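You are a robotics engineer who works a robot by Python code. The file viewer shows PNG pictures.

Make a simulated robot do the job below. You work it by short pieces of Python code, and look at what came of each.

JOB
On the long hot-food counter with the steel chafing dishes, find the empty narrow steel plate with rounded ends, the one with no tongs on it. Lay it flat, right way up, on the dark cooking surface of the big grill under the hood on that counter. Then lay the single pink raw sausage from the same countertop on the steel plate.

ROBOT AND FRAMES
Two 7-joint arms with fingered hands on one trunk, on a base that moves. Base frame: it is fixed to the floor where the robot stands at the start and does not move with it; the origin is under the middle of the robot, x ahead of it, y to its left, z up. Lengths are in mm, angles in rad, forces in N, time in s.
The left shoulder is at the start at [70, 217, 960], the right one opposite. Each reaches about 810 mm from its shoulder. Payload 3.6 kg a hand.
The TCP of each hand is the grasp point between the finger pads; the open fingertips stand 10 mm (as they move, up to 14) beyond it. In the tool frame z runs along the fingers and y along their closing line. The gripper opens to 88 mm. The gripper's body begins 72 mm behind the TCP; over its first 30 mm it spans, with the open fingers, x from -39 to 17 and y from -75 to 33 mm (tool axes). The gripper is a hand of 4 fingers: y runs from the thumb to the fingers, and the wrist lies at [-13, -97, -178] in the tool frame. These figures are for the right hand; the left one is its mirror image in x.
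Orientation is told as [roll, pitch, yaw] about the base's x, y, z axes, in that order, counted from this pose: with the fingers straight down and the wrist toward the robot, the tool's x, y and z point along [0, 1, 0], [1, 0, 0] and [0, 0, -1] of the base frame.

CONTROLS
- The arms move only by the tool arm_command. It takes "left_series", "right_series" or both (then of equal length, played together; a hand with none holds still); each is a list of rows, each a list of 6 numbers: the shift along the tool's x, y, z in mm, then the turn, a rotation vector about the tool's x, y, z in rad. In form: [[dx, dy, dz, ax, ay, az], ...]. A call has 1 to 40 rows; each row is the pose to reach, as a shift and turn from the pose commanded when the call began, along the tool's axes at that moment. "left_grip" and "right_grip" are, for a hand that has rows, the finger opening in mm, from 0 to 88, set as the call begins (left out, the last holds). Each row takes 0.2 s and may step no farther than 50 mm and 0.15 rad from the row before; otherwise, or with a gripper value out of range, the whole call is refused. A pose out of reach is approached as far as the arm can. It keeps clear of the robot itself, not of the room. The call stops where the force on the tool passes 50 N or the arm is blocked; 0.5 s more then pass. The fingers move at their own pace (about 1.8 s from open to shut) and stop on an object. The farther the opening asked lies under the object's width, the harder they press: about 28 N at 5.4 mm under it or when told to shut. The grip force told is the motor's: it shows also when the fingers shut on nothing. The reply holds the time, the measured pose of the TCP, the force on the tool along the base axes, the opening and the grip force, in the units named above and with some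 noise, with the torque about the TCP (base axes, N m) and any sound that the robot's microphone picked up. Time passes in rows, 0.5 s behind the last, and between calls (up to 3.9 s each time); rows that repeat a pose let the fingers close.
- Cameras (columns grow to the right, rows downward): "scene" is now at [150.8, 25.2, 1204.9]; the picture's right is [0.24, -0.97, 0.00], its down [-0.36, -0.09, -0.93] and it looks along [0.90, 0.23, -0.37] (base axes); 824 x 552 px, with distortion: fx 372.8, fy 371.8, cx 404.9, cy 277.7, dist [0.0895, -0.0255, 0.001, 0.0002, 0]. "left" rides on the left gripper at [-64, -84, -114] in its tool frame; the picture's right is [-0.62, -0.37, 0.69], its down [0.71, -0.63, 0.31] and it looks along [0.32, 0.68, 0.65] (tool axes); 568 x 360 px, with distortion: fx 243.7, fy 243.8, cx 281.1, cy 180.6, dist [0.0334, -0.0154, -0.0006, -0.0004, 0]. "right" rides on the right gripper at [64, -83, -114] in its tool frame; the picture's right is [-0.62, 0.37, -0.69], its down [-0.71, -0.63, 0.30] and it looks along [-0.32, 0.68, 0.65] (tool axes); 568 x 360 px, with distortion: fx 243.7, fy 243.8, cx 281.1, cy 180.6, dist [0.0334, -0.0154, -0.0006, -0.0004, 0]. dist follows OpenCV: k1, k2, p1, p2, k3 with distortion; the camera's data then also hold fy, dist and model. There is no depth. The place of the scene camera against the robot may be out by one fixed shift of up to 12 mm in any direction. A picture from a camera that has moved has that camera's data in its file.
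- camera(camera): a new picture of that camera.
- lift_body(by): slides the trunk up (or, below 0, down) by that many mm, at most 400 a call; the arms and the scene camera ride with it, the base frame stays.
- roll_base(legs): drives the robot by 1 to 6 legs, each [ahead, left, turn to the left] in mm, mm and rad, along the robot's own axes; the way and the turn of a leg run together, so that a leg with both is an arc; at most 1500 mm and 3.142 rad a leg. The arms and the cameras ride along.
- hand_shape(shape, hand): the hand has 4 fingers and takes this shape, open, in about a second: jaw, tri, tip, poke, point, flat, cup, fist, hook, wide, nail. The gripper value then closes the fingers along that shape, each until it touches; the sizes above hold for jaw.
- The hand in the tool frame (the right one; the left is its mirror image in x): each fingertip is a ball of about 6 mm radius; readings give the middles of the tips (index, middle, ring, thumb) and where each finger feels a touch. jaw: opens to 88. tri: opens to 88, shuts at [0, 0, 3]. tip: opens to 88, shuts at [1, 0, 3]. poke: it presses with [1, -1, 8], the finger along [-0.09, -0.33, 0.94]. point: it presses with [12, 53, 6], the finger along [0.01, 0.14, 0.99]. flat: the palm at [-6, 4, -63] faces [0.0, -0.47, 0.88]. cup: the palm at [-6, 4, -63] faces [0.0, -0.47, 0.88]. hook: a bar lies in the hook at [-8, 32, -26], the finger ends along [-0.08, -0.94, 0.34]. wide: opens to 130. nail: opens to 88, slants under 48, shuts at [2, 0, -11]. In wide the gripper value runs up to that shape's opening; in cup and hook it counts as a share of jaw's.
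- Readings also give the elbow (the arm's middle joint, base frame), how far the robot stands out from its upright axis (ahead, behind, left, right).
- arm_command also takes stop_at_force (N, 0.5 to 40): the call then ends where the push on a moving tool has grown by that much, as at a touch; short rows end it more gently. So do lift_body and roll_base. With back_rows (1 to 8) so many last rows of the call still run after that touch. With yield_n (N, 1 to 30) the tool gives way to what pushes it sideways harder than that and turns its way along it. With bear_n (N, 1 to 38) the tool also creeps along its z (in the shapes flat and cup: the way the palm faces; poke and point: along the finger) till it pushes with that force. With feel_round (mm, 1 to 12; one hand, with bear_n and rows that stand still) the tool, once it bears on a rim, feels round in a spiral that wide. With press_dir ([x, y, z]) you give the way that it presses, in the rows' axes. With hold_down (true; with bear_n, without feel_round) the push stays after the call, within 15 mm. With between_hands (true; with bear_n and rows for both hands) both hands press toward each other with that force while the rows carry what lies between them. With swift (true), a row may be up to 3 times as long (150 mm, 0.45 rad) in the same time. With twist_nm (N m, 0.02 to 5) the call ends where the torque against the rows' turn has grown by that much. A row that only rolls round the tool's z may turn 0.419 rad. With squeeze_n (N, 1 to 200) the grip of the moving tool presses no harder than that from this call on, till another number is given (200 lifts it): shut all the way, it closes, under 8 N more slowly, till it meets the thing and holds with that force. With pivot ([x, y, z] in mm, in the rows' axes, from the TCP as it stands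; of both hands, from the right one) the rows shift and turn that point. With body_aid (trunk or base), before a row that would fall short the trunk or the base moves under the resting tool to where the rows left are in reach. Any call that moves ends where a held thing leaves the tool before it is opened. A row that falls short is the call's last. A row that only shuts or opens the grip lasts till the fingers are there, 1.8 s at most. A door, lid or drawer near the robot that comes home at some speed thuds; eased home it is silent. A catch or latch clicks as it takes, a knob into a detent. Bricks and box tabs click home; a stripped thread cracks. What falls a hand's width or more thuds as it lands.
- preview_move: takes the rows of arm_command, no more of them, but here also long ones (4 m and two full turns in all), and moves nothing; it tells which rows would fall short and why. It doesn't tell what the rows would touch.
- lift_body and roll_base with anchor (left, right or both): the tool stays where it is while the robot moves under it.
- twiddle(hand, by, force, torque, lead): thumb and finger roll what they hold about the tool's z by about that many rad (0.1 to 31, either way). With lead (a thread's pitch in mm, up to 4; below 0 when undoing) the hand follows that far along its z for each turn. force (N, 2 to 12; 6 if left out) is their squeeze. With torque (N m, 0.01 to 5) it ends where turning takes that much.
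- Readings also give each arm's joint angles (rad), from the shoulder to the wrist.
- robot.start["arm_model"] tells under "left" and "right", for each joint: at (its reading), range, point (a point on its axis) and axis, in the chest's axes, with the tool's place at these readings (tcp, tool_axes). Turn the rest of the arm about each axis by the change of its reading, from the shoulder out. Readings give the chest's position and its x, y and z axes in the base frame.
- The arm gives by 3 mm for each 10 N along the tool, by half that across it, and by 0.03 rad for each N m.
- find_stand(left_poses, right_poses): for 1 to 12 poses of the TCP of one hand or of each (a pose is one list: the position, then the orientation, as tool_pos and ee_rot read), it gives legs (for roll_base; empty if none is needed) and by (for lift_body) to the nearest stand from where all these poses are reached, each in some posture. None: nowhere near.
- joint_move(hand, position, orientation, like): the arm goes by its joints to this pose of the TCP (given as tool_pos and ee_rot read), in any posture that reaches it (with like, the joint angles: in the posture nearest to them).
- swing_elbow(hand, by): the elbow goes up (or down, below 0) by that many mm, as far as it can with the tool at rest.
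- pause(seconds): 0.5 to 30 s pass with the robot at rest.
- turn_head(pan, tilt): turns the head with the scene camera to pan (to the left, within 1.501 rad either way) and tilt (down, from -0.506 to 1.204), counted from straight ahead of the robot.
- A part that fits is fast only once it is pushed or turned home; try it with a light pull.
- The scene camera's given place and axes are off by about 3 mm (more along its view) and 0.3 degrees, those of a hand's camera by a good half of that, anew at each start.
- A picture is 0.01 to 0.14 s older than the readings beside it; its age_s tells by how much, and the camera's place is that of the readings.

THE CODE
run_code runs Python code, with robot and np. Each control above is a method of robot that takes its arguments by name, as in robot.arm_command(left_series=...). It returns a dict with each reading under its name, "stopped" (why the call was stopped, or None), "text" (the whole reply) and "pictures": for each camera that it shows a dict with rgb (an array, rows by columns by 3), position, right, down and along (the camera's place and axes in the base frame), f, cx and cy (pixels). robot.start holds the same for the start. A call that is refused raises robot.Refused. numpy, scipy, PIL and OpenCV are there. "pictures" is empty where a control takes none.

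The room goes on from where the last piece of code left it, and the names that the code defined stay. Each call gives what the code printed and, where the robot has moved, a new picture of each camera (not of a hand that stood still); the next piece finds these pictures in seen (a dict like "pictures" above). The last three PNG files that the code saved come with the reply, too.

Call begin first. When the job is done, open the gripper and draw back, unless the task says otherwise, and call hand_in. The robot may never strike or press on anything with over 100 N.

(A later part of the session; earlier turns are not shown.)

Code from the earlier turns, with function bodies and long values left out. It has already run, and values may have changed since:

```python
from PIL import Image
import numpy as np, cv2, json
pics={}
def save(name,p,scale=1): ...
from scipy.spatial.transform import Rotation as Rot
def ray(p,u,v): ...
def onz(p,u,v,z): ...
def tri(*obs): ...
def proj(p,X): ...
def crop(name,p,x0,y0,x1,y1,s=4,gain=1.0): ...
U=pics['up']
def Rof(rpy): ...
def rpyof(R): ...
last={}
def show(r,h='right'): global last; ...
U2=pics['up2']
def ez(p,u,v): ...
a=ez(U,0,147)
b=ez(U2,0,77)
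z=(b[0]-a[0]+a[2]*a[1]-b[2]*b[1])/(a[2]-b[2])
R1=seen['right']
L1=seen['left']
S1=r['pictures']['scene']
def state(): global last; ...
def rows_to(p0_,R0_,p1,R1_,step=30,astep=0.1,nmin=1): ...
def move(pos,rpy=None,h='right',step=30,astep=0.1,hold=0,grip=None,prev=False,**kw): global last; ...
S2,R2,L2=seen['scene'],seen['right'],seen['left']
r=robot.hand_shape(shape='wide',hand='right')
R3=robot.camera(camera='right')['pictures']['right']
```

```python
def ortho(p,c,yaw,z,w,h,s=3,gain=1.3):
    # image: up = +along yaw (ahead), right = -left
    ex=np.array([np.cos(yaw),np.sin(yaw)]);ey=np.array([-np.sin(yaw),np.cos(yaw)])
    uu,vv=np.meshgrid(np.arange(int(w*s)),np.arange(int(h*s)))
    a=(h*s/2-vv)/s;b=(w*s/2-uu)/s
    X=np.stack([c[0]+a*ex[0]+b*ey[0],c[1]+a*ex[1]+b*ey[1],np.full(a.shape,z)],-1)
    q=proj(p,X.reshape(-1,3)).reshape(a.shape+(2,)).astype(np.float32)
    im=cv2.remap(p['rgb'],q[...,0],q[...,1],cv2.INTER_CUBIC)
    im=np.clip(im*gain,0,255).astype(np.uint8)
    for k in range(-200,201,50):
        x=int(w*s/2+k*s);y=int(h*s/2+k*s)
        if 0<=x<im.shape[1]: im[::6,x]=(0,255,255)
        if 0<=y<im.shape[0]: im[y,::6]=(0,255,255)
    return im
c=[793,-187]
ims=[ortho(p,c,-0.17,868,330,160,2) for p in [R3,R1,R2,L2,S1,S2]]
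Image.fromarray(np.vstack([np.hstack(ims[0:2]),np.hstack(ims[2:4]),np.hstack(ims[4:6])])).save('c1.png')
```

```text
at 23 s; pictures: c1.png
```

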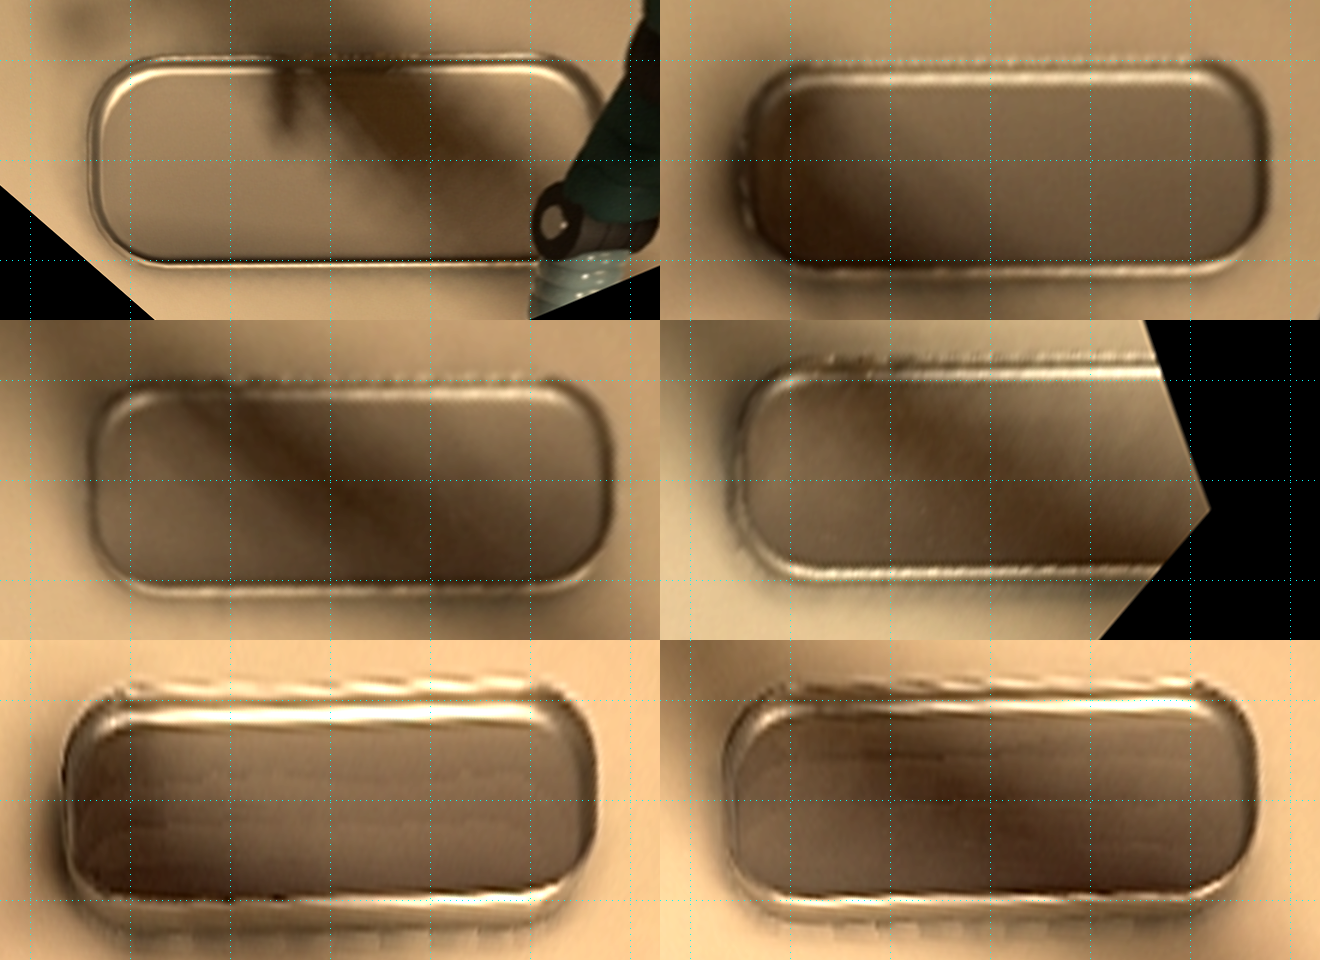

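```python
for g in [118,110,104,98,90,130]:
    r=robot.arm_command(right_series=[[0]*6]*3,right_grip=g)
    print(g,r['right_grip_width'],r['right_fingertips'])
    if g==104:
        Rg=robot.camera(camera='right')['pictures']['right'];Lg=robot.camera(camera='left')['pictures']['left']
show(r)
crop('c1',Rg,0,0,568,360,2,1.6)
crop('c2',Lg,284,0,568,180,4,1.6)
```

```text
118 118.2 [[4.8, 61.4, -6.5], [-8.6, 64.4, -6.2], [-23.0, 66.3, -10.4], [0.5, -64.8, -7.1]]
110 110.1 [[5.4, 59.9, -3.7], [-9.3, 60.0, -3.2], [-22.5, 61.9, -6.9], [0.0, -62.1, -4.6]]
104 104.3 [[4.9, 57.6, -1.4], [-8.6, 57.9, -2.2], [-22.5, 57.7, -4.8], [0.3, -57.5, -2.2]]
98 99.1 [[5.4, 55.0, -1.1], [-8.8, 54.8, 1.0], [-23.9, 55.2, -1.7], [-0.2, -55.8, -1.5]]
90 82.0 [[4.8, 46.8, 2.8], [-8.7, 50.8, 2.5], [-23.1, 52.4, -0.4], [0.6, -51.7, 1.0]]
130 129.2 [[5.1, 70.2, -12.1], [-9.0, 70.4, -10.9], [-22.4, 71.6, -14.4], [0.5, -71.0, -13.0]]
{'stopped': None, 'time_s': 31.5, 'right_tool_pos': [770.6, -198.3, 1011.6], 'right_ee_rot': [-0.002, -0.001, -0.172], 'right_wrist_force': [-0.4, 0.5, -0.6], 'right_ft_torque': [0.01, 0.0, 0.04], 'right_grip_width': 129.2, 'right_grip_force': 0.0, 'right_elbow': [410.2, -373.4, 1133.3], 'robot x, y, heading': [111.0, -2.2, -0.002], 'chest position': [111.2, 0.5, 1089.0]}
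at 32 s; pictures: scene, c1.png, c2.png
```

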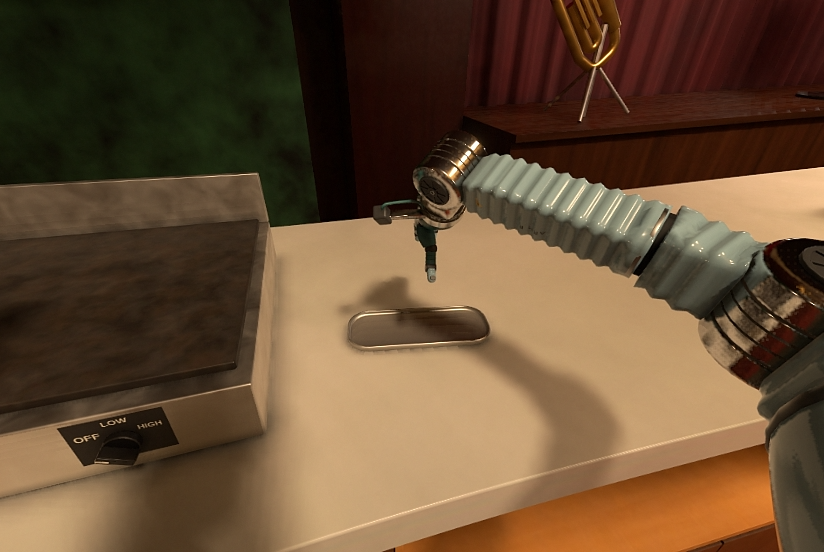

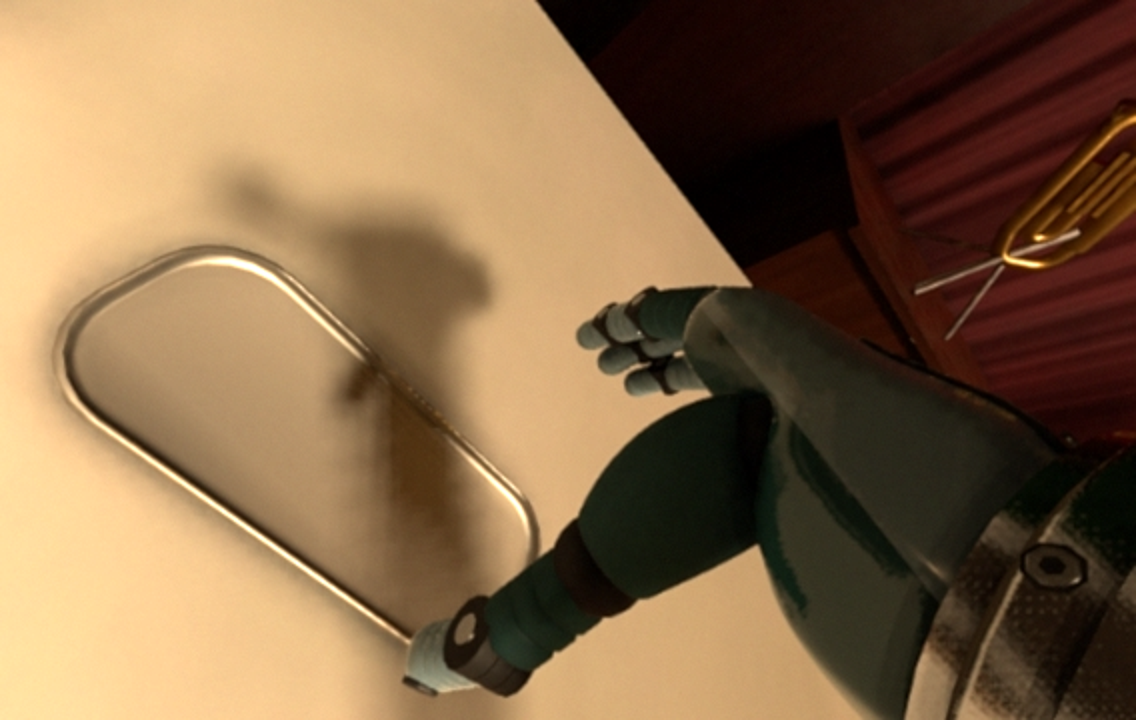

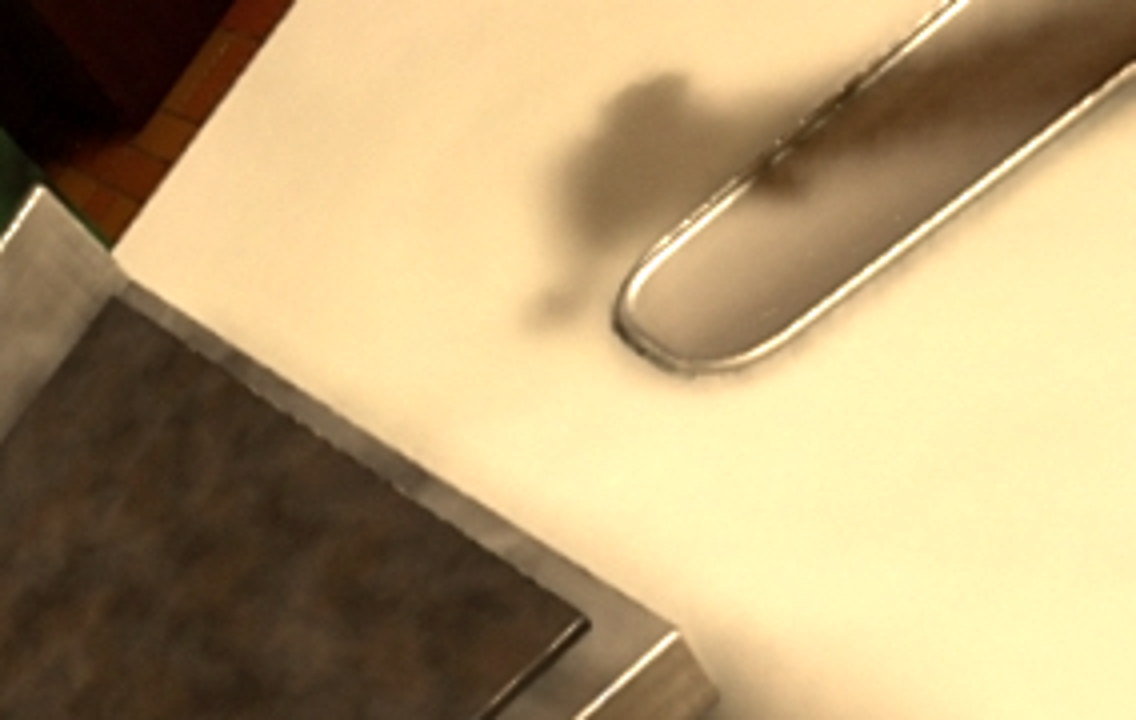

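```python
move([792,-194,915],[0,0,-0.16],step=20,hold=1)
R4=robot.camera(camera='right')['pictures']['right']
c=[792,-196]
ims=[ortho(p,c,-0.16,z,330,160,2) for z in [862,868,874] for p in [R3,R4]]
Image.fromarray(np.vstack([np.hstack(ims[0:2]),np.hstack(ims[2:4]),np.hstack(ims[4:6])])).save('c1.png')
```

```text
{'stopped': None, 'time_s': 33.1, 'right_tool_pos': [790.7, -196.3, 914.0], 'right_ee_rot': [-0.002, -0.002, -0.155], 'right_wrist_force': [-0.2, 0.9, 0.0], 'right_ft_torque': [-0.01, 0.02, -0.03], 'right_grip_width': 129.3, 'right_grip_force': 0.1, 'right_elbow': [416.4, -365.5, 1095.8], 'robot x, y, heading': [111.0, -2.2, -0.002], 'chest position': [110.9, 0.5, 1089.0]}
at 33 s; pictures: scene, right, c1.png
```

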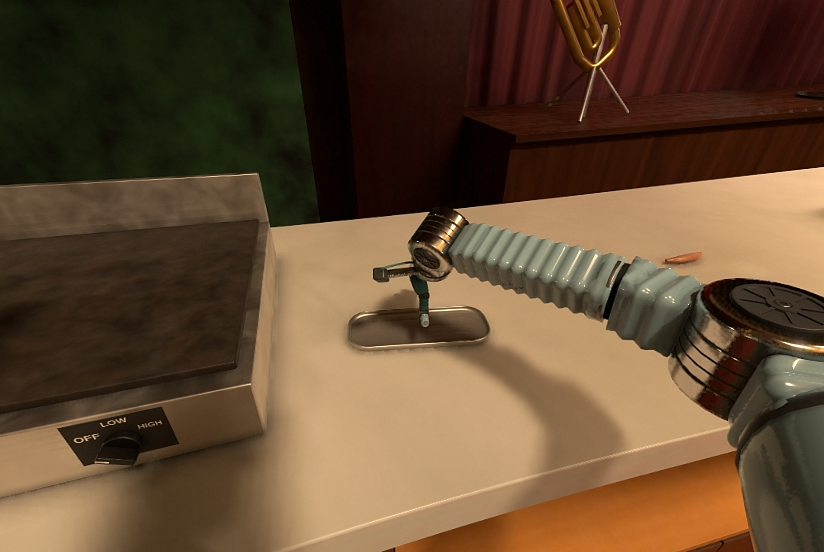

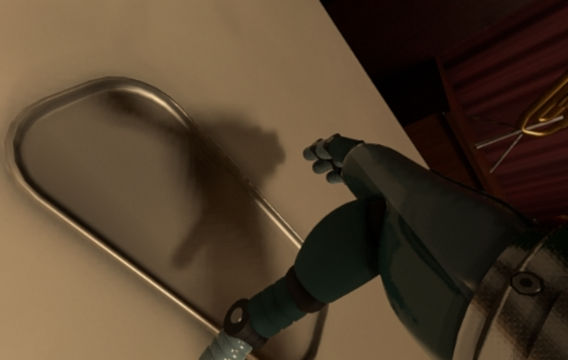

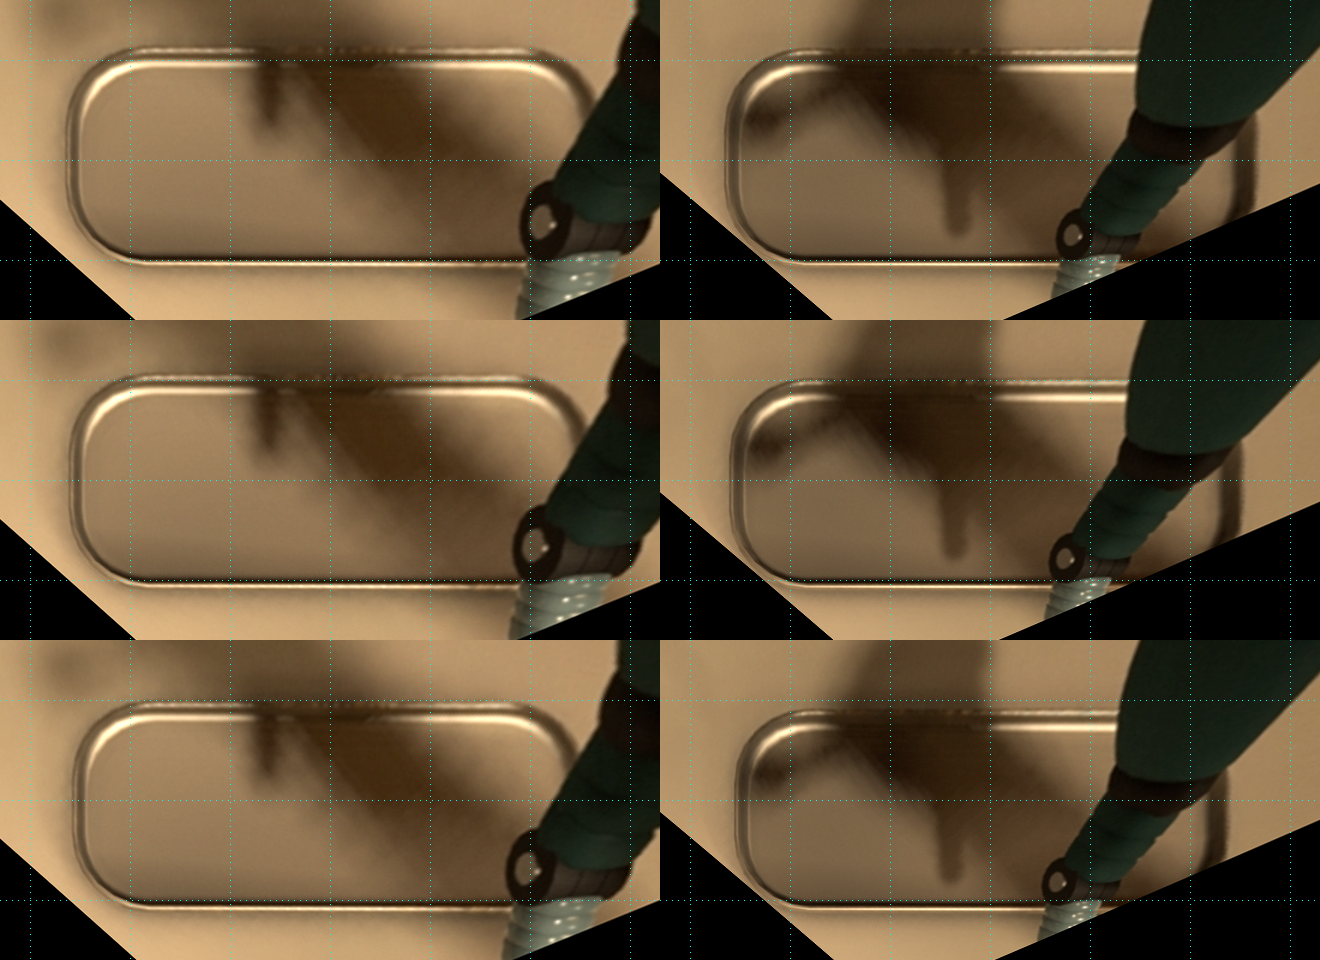

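```python
move([794,-193.5,880],[0,0,-0.163],step=12,hold=2)
r=move([794,-193.5,835],[0,0,-0.163],step=2,stop_at_force=3)
print(r['text'])
```

```text
{'stopped': None, 'time_s': 34.2, 'right_tool_pos': [794.1, -192.3, 880.2], 'right_ee_rot': [0.009, 0.005, -0.166], 'right_wrist_force': [0.6, -0.3, 0.6], 'right_ft_torque': [-0.01, 0.0, -0.01], 'right_grip_width': 129.3, 'right_grip_force': 0.1, 'right_elbow': [421.0, -360.8, 1080.2], 'robot x, y, heading': [111.0, -2.3, -0.002], 'chest position': [111.2, 0.4, 1089.0]}
{'stopped': "stopped in row 21 (right hand): the force on the tool changed by as much as was asked; the commanded pose now lies on the row's line, as far along as the tool got", 'time_s': 38.9, 'right_tool_pos': [794.1, -193.7, 844.3], 'right_ee_rot': [-0.001, -0.004, -0.165], 'right_wrist_force': [-0.6, 0.6, -0.3], 'right_ft_torque': [-0.02, 0.04, 0.01], 'right_grip_width': 129.3, 'right_grip_force': 0.0, 'right_elbow': [423.5, -355.0, 1069.4], 'robot x, y, heading': [111.0, -2.2, -0.002], 'chest position': [111.0, 0.5, 1088.9]}
time_s: 38.9
left_tool_pos: [494.9, 218.6, 1349.1]
left_ee_rot: [-0.003, 0.0, 0.002]
left_wrist_force: [0.1, 0.2, -0.3]
left_ft_torque: [-0.01, -0.02, -0.01]
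left_grip_width: 87.6
left_grip_force: 0.0
left_shape: jaw
left_fingertips: [[-3.8, 49.8, 1.6], [9.5, 50.2, 2.9], [23.0, 50.5, -0.6], [0.1, -50.0, 1.2]]
left_joint angles: [0.031, 2.473, 0.84, 1.443, 2.264, -1.642, 0.527]
left_elbow: [190.7, 372.9, 1324.7]
right_tool_pos: [794.1, -193.7, 844.3]
right_ee_rot: [-0.001, -0.004, -0.165]
right_wrist_force: [-0.6, 0.6, -0.3]
right_ft_torque: [-0.02, 0.04, 0.01]
right_grip_width: 129.3
right_grip_force: 0.0
right_shape: wide
right_fingertips: [[5.1, 70.2, -12.1], [-9.0, 70.4, -10.9], [-22.4, 71.6, -14.4], [0.5, -71.0, -13.0]]
right_touch: [-, -, -, [0.2, -50.2, -17.7]]
right_joint angles: [1.504, 0.623, -1.672, 1.257, -2.119, 1.009, -2.145]
right_elbow: [423.5, -355.0, 1069.4]
right joints allow a turn about the tool's z of: [1.222, -0.524]
trunk travel left (down, up): [-579.0, 361.0]
robot x, y, heading: [111.0, -2.2, -0.002]
stands out: [764.0, 320.0, 450.0, 424.0]
chest position: [111.0, 0.5, 1088.9]
chest axes: [[1.0, -0.0001, 0.0002], [0.0001, 1.0, -0.0001], [-0.0002, 0.0001, 1.0]]
head pan, tilt: [-0.25, 0.548]
stopped in row 21 (right hand): the force on the tool changed by as much as was asked; the commanded pose now lies on the row's line, as far along as the tool got
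at 39 s; pictures: scene, right
```

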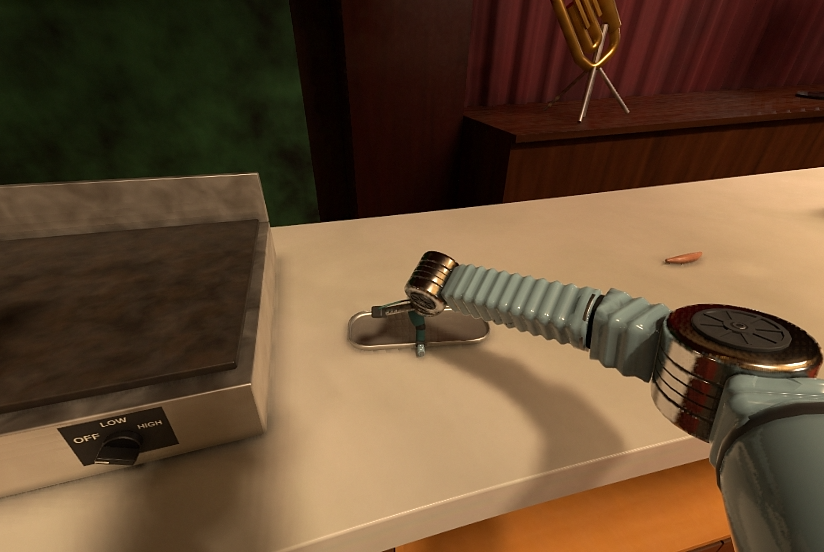

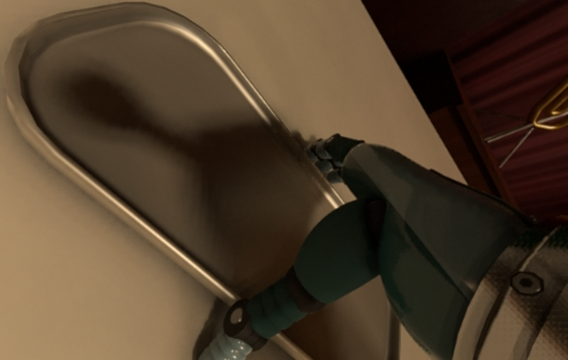

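```python
R5=seen['right']
move([794,-193.5,860],[0,0,-0.163],step=5,hold=1)
r=robot.arm_command(right_series=[[0]*6]*4,right_grip=118); show(r); print(r['right_fingertips'],r.get('right_touch'))
R6=robot.camera(camera='right')['pictures']['right']
c=[794,-196]
ims=[ortho(p,c,-0.163,z,330,160,2) for z in [858,862] for p in [R5,R6]]
Image.fromarray(np.vstack([np.hstack(ims[0:2]),np.hstack(ims[2:4])])).save('c1.png')
crop('c2',R6,0,0,568,360,2,1.6)
```

```text
{'stopped': None, 'time_s': 40.3, 'right_tool_pos': [794.1, -192.7, 858.9], 'right_ee_rot': [-0.002, 0.006, -0.165], 'right_wrist_force': [-0.6, -0.4, 0.3], 'right_ft_torque': [-0.03, 0.03, -0.03], 'right_grip_width': 129.3, 'right_grip_force': 0.1, 'right_elbow': [420.9, -355.7, 1079.4], 'robot x, y, heading': [111.0, -2.2, -0.002], 'chest position': [111.2, 0.4, 1089.0]}
{'stopped': None, 'time_s': 42.0, 'right_tool_pos': [794.1, -192.9, 858.9], 'right_ee_rot': [-0.002, 0.006, -0.165], 'right_wrist_force': [-0.2, 0.4, 0.0], 'right_ft_torque': [0.01, -0.01, 0.0], 'right_grip_width': 117.4, 'right_grip_force': 0.1, 'right_elbow': [422.5, -355.2, 1078.7], 'robot x, y, heading': [111.0, -2.2, -0.002], 'chest position': [111.3, 0.4, 1089.0]}
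[[4.1, 63.9, -7.5], [-9.9, 65.5, -6.2], [-22.7, 64.6, -8.4], [0.2, -65.4, -7.5]] None
at 42 s; pictures: scene, right, c1.png, c2.png
```

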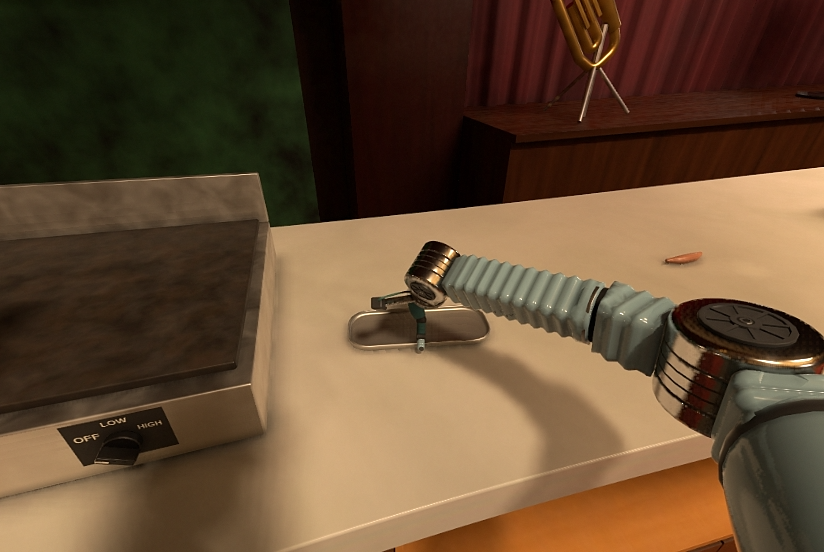

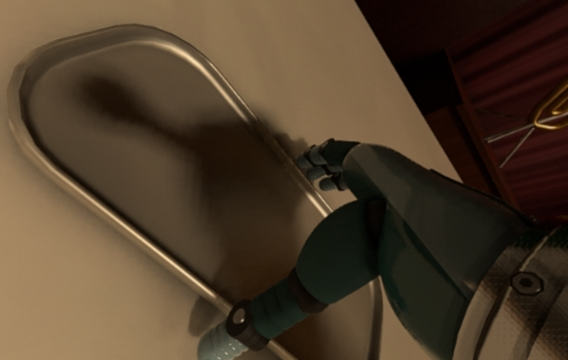

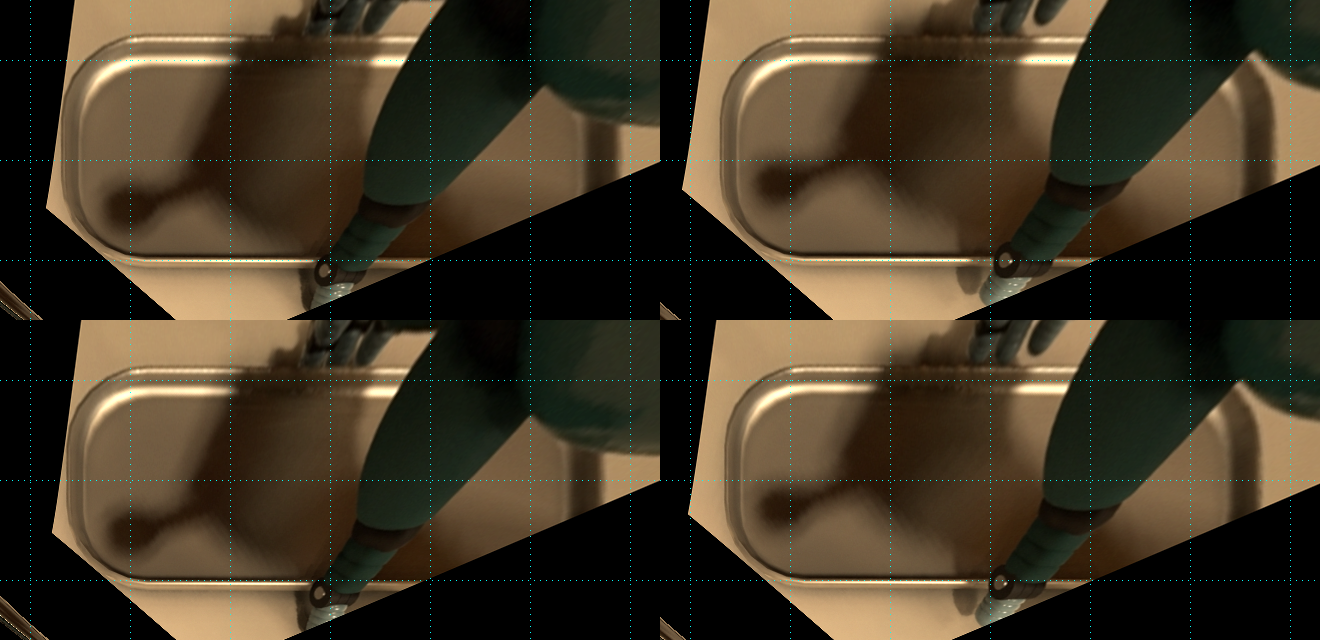

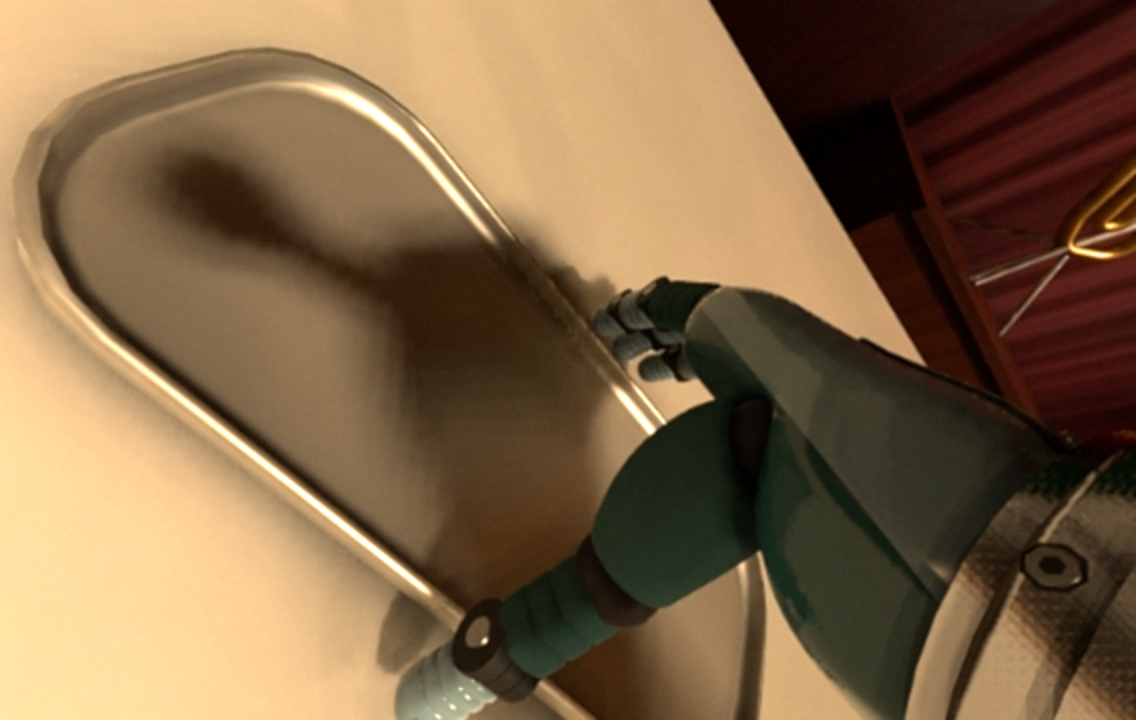

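```python
r=move([794,-193.5,838],[0,0,-0.163],step=1,stop_at_force=3)
print(r['right_fingertips'],r.get('right_touch'))
R7=robot.camera(camera='right')['pictures']['right']
crop('c2',R7,0,0,568,360,2,1.6)
```

```text
{'stopped': "stopped in row 15 (right hand): the force on the tool changed by as much as was asked; the commanded pose now lies on the row's line, as far along as the tool got", 'time_s': 45.6, 'right_tool_pos': [794.4, -194.7, 849.0], 'right_ee_rot': [-0.003, -0.003, -0.161], 'right_wrist_force': [0.1, 0.1, 1.1], 'right_ft_torque': [0.01, -0.06, 0.01], 'right_grip_width': 118.5, 'right_grip_force': 0.0, 'right_elbow': [422.4, -359.6, 1071.8], 'robot x, y, heading': [111.0, -2.2, -0.002], 'chest position': [111.1, 0.5, 1088.9]}
[[4.1, 63.9, -7.5], [-9.9, 65.5, -6.2], [-22.7, 64.6, -8.4], [-0.1, -66.5, -8.5]] [[6.0, 57.2, -12.1], [-7.6, 68.5, -1.5], None, None]
at 46 s; pictures: scene, right, c2.png
```

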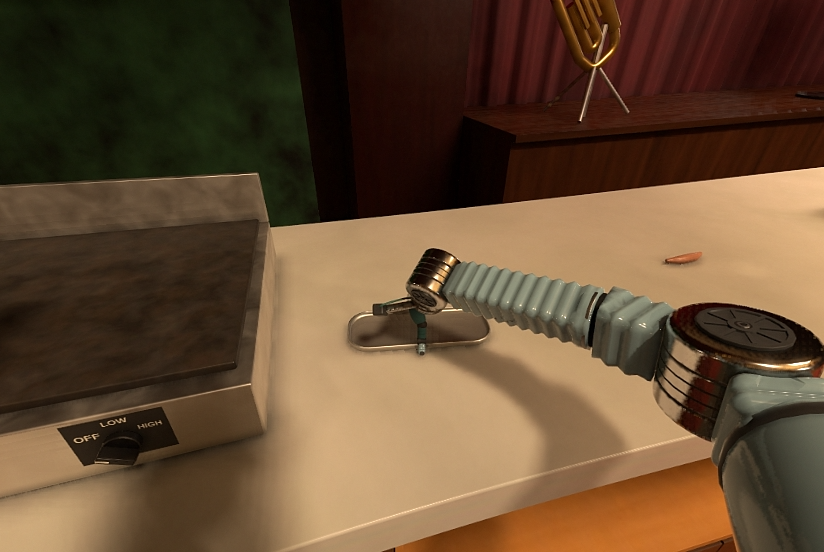

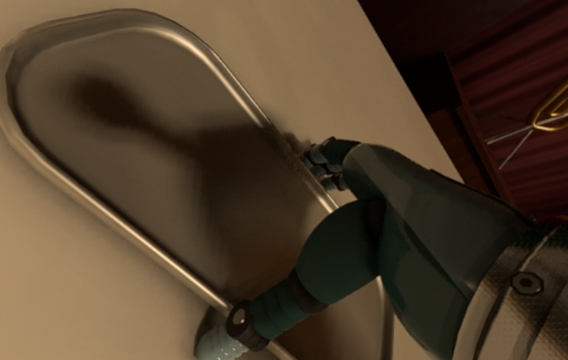

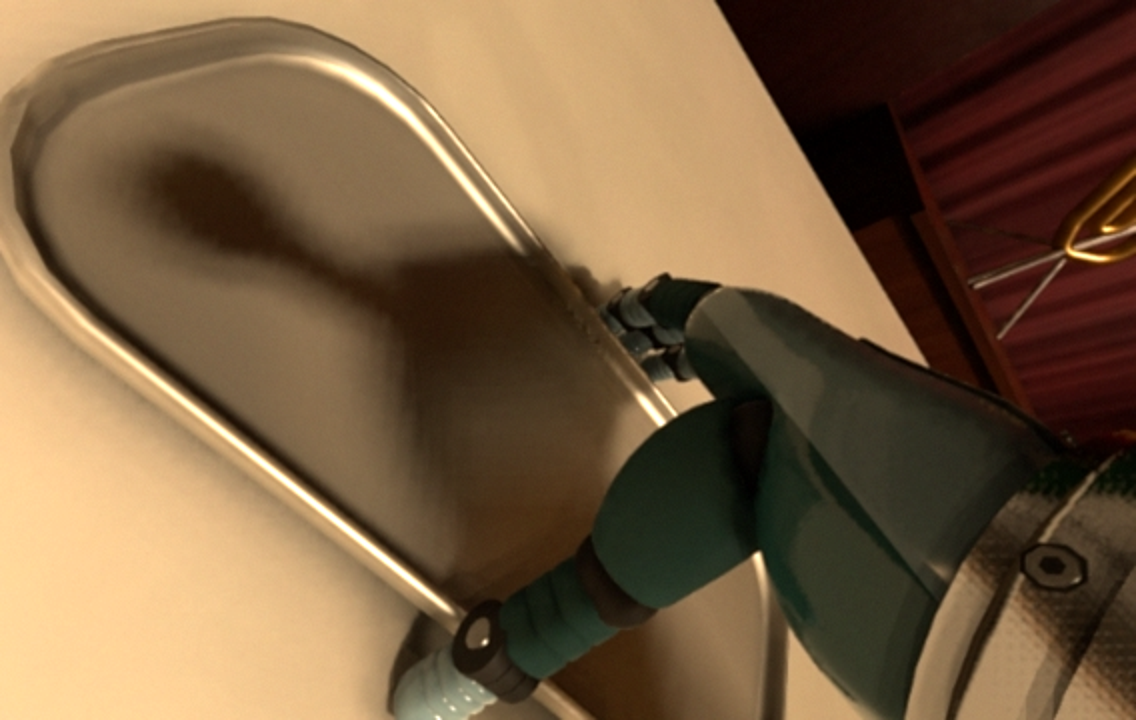

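```python
r=robot.arm_command(right_series=[[0,0,-1,0,0,0],[0,0,-2,0,0,0]]+[[0,0,-2.5,0,0,0]]*8,right_grip=90,squeeze_n=12); show(r)
print(r['right_fingertips'],r.get('right_touch'))
R8=robot.camera(camera='right')['pictures']['right']
crop('c2',R8,0,0,568,360,2,1.6)
```

```text
{'stopped': None, 'time_s': 47.7, 'right_tool_pos': [793.4, -194.7, 852.0], 'right_ee_rot': [-0.003, -0.005, -0.161], 'right_wrist_force': [-0.1, -0.6, 2.5], 'right_ft_torque': [-0.05, -0.12, 0.0], 'right_grip_width': 111.7, 'right_grip_force': 11.3, 'right_elbow': [422.2, -358.3, 1070.8], 'robot x, y, heading': [111.0, -2.2, -0.002], 'chest position': [110.9, 0.6, 1089.0]}
[[4.4, 60.4, -6.4], [-10.0, 61.4, -2.9], [-22.6, 61.3, -6.1], [0.0, -59.0, -3.4]] [[5.1, 56.8, -8.9], [-9.3, 59.4, 0.3], [-22.9, 56.9, -8.8], [0.1, -52.9, -9.8]]
at 48 s; pictures: scene, right, c2.png
```

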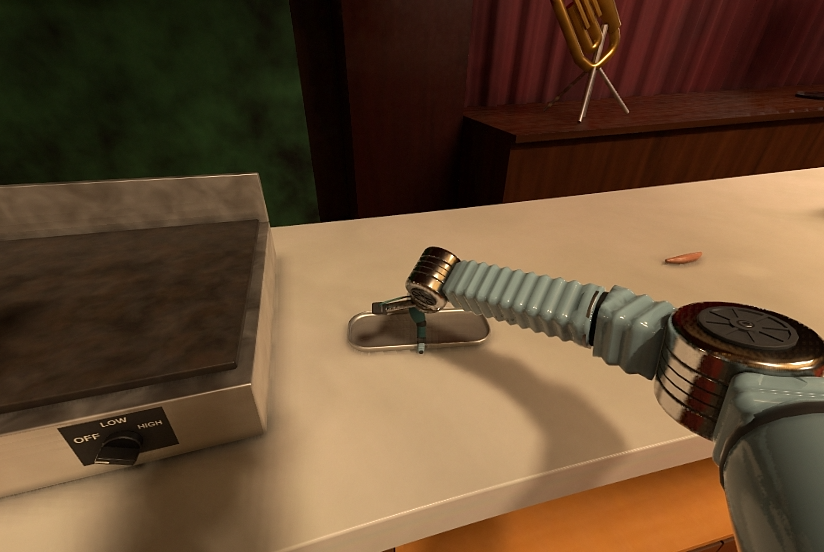

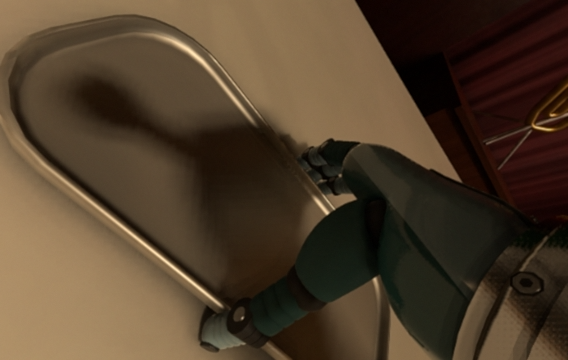

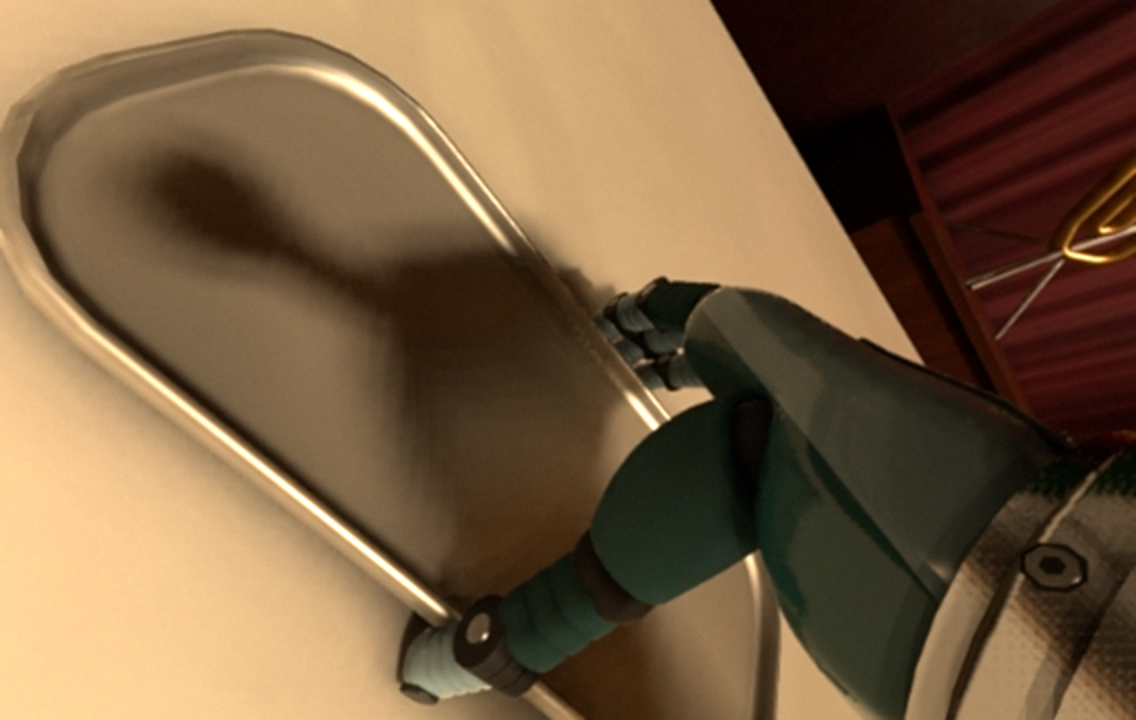

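```python
r=robot.arm_command(right_series=[[0,0,-0.5,0,0,0]]*3,right_grip=90,squeeze_n=18); show(r)
print(r['right_fingertips'],r.get('right_touch'))
r=robot.arm_command(right_series=[[0,0,-2*i,0,0,0] for i in range(1,7)]+[[0,0,-12,0,0,0]]*4); show(r)
print(r['right_fingertips'],r.get('right_touch'))
R9=robot.camera(camera='right')['pictures']['right']
crop('c2',R9,0,0,568,360,2,1.6)
crop('c1',robot.camera(camera='scene')['pictures']['scene'],330,280,510,380,5)
```

```text
{'stopped': None, 'time_s': 48.4, 'right_tool_pos': [796.0, -194.5, 853.0], 'right_ee_rot': [-0.003, -0.005, -0.161], 'right_wrist_force': [-1.0, -0.2, 2.1], 'right_ft_torque': [-0.07, -0.17, -0.01], 'right_grip_width': 110.8, 'right_grip_force': 18.2, 'right_elbow': [422.9, -356.9, 1072.9], 'robot x, y, heading': [111.0, -2.2, -0.002], 'chest position': [110.7, 0.5, 1089.0]}
[[5.1, 59.6, -5.0], [-8.4, 60.5, -3.3], [-23.5, 60.0, -5.8], [0.0, -59.0, -3.4]] [[5.9, 56.1, -8.8], [-9.2, 57.8, -1.0], [-22.8, 56.1, -8.0], [-0.3, -53.5, -8.7]]
{'stopped': None, 'time_s': 50.5, 'right_tool_pos': [793.8, -192.7, 862.7], 'right_ee_rot': [-0.001, -0.001, -0.161], 'right_wrist_force': [0.3, 0.5, -0.8], 'right_ft_torque': [0.04, 0.0, 0.03], 'right_grip_width': 110.3, 'right_grip_force': 17.9, 'right_elbow': [419.6, -357.6, 1076.4], 'robot x, y, heading': [111.0, -2.2, -0.002], 'chest position': [111.3, 0.4, 1089.0]}
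[[5.1, 59.6, -5.0], [-9.0, 60.1, -2.6], [-22.6, 59.8, -5.4], [0.0, -59.0, -3.4]] [[4.6, 55.9, -8.1], [-8.3, 55.5, -3.1], [-23.1, 56.3, -7.1], [-0.6, -54.2, -9.9]]
at 51 s; pictures: scene, right, c2.png, c1.png
```

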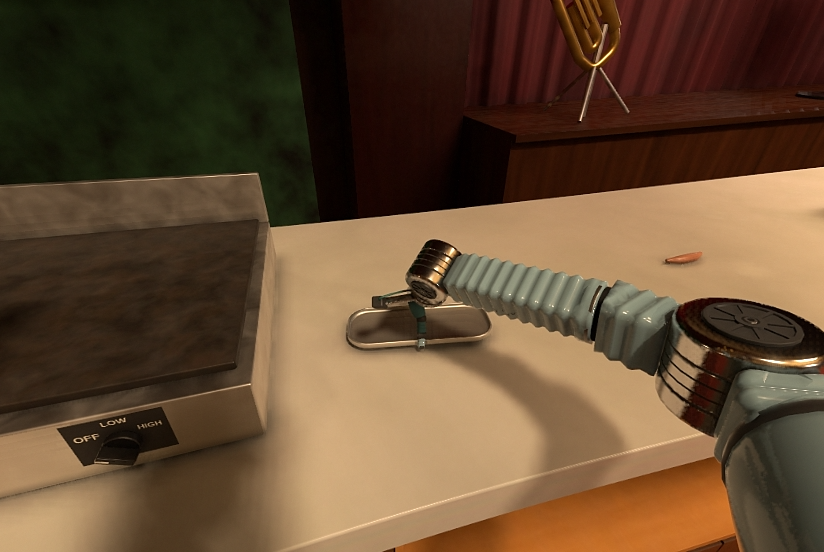

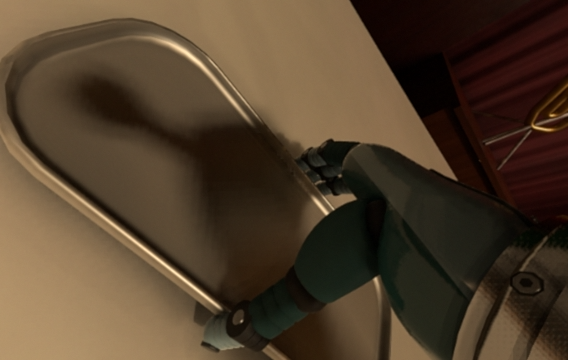

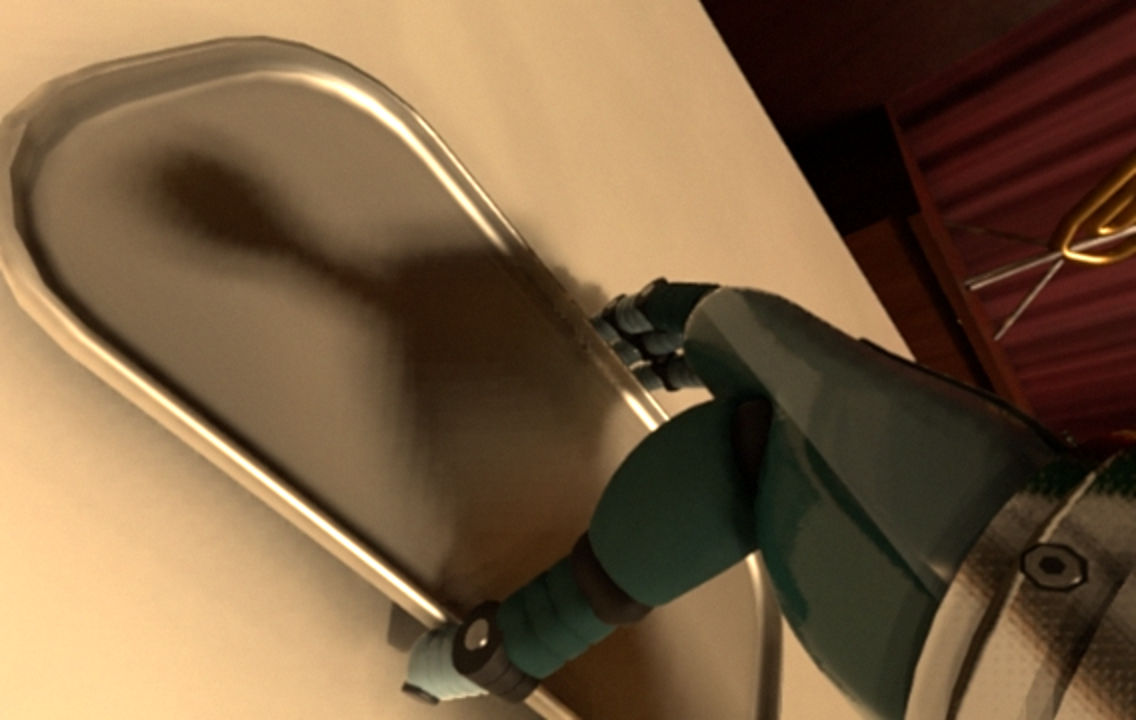

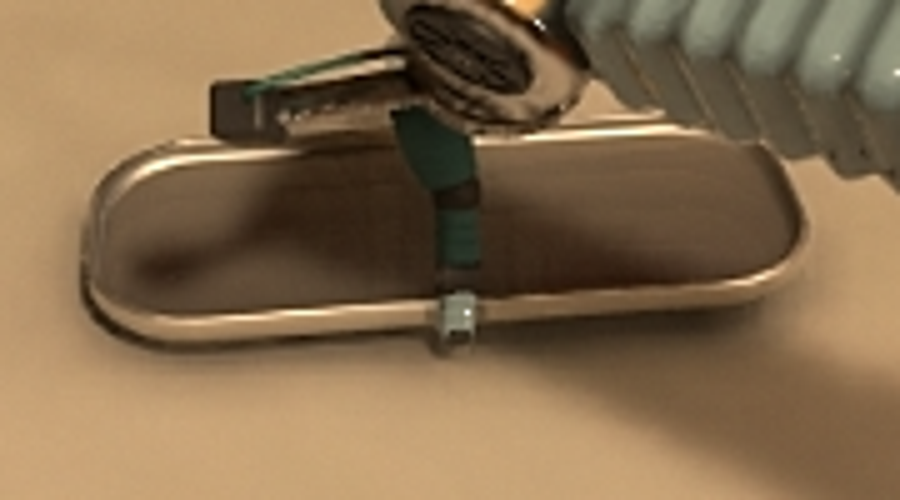

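```python
r=robot.arm_command(right_series=[[0,0,-3*i,0,0,0] for i in range(1,8)]+[[0,0,-21,0,0,0]]*2); show(r)
Ra=robot.camera(camera='right')['pictures']['right']
r=robot.pause(seconds=4); show(r)
print(r['right_fingertips'],r.get('right_touch'))
Rb=robot.camera(camera='right')['pictures']['right']
Image.fromarray(np.clip(np.vstack([np.hstack([R8['rgb'],R9['rgb']]),np.hstack([Ra['rgb'],Rb['rgb']])])*1.6,0,255).astype(np.uint8)).save('c2.png')
crop('c1',robot.camera(camera='scene')['pictures']['scene'],330,280,510,380,5)
```

```text
{'stopped': None, 'time_s': 52.5, 'right_tool_pos': [794.9, -192.3, 885.4], 'right_ee_rot': [-0.001, -0.001, -0.161], 'right_wrist_force': [-0.2, -0.4, -1.8], 'right_ft_torque': [0.0, 0.02, -0.03], 'right_grip_width': 109.8, 'right_grip_force': 17.8, 'right_elbow': [421.5, -358.6, 1086.8], 'robot x, y, heading': [111.0, -2.2, -0.002], 'chest position': [111.6, -0.1, 1088.8]}
{'stopped': None, 'time_s': 56.5, 'right_tool_pos': [794.9, -192.3, 885.2], 'right_ee_rot': [-0.001, -0.001, -0.161], 'right_wrist_force': [0.2, -0.2, -1.2], 'right_ft_torque': [-0.01, 0.0, 0.02], 'right_grip_width': 109.8, 'right_grip_force': 18.1, 'right_elbow': [421.5, -358.6, 1086.8], 'robot x, y, heading': [111.0, -2.2, -0.002], 'chest position': [111.5, -0.1, 1088.8]}
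[[5.1, 59.6, -5.0], [-9.1, 59.9, -2.6], [-22.6, 59.8, -5.4], [0.0, -59.0, -3.4]] [[4.5, 55.6, -7.7], [-8.8, 55.6, -2.2], [-23.1, 56.1, -7.3], [-1.4, -54.0, -8.6]]
at 57 s; pictures: scene, right, c2.png, c1.png
```

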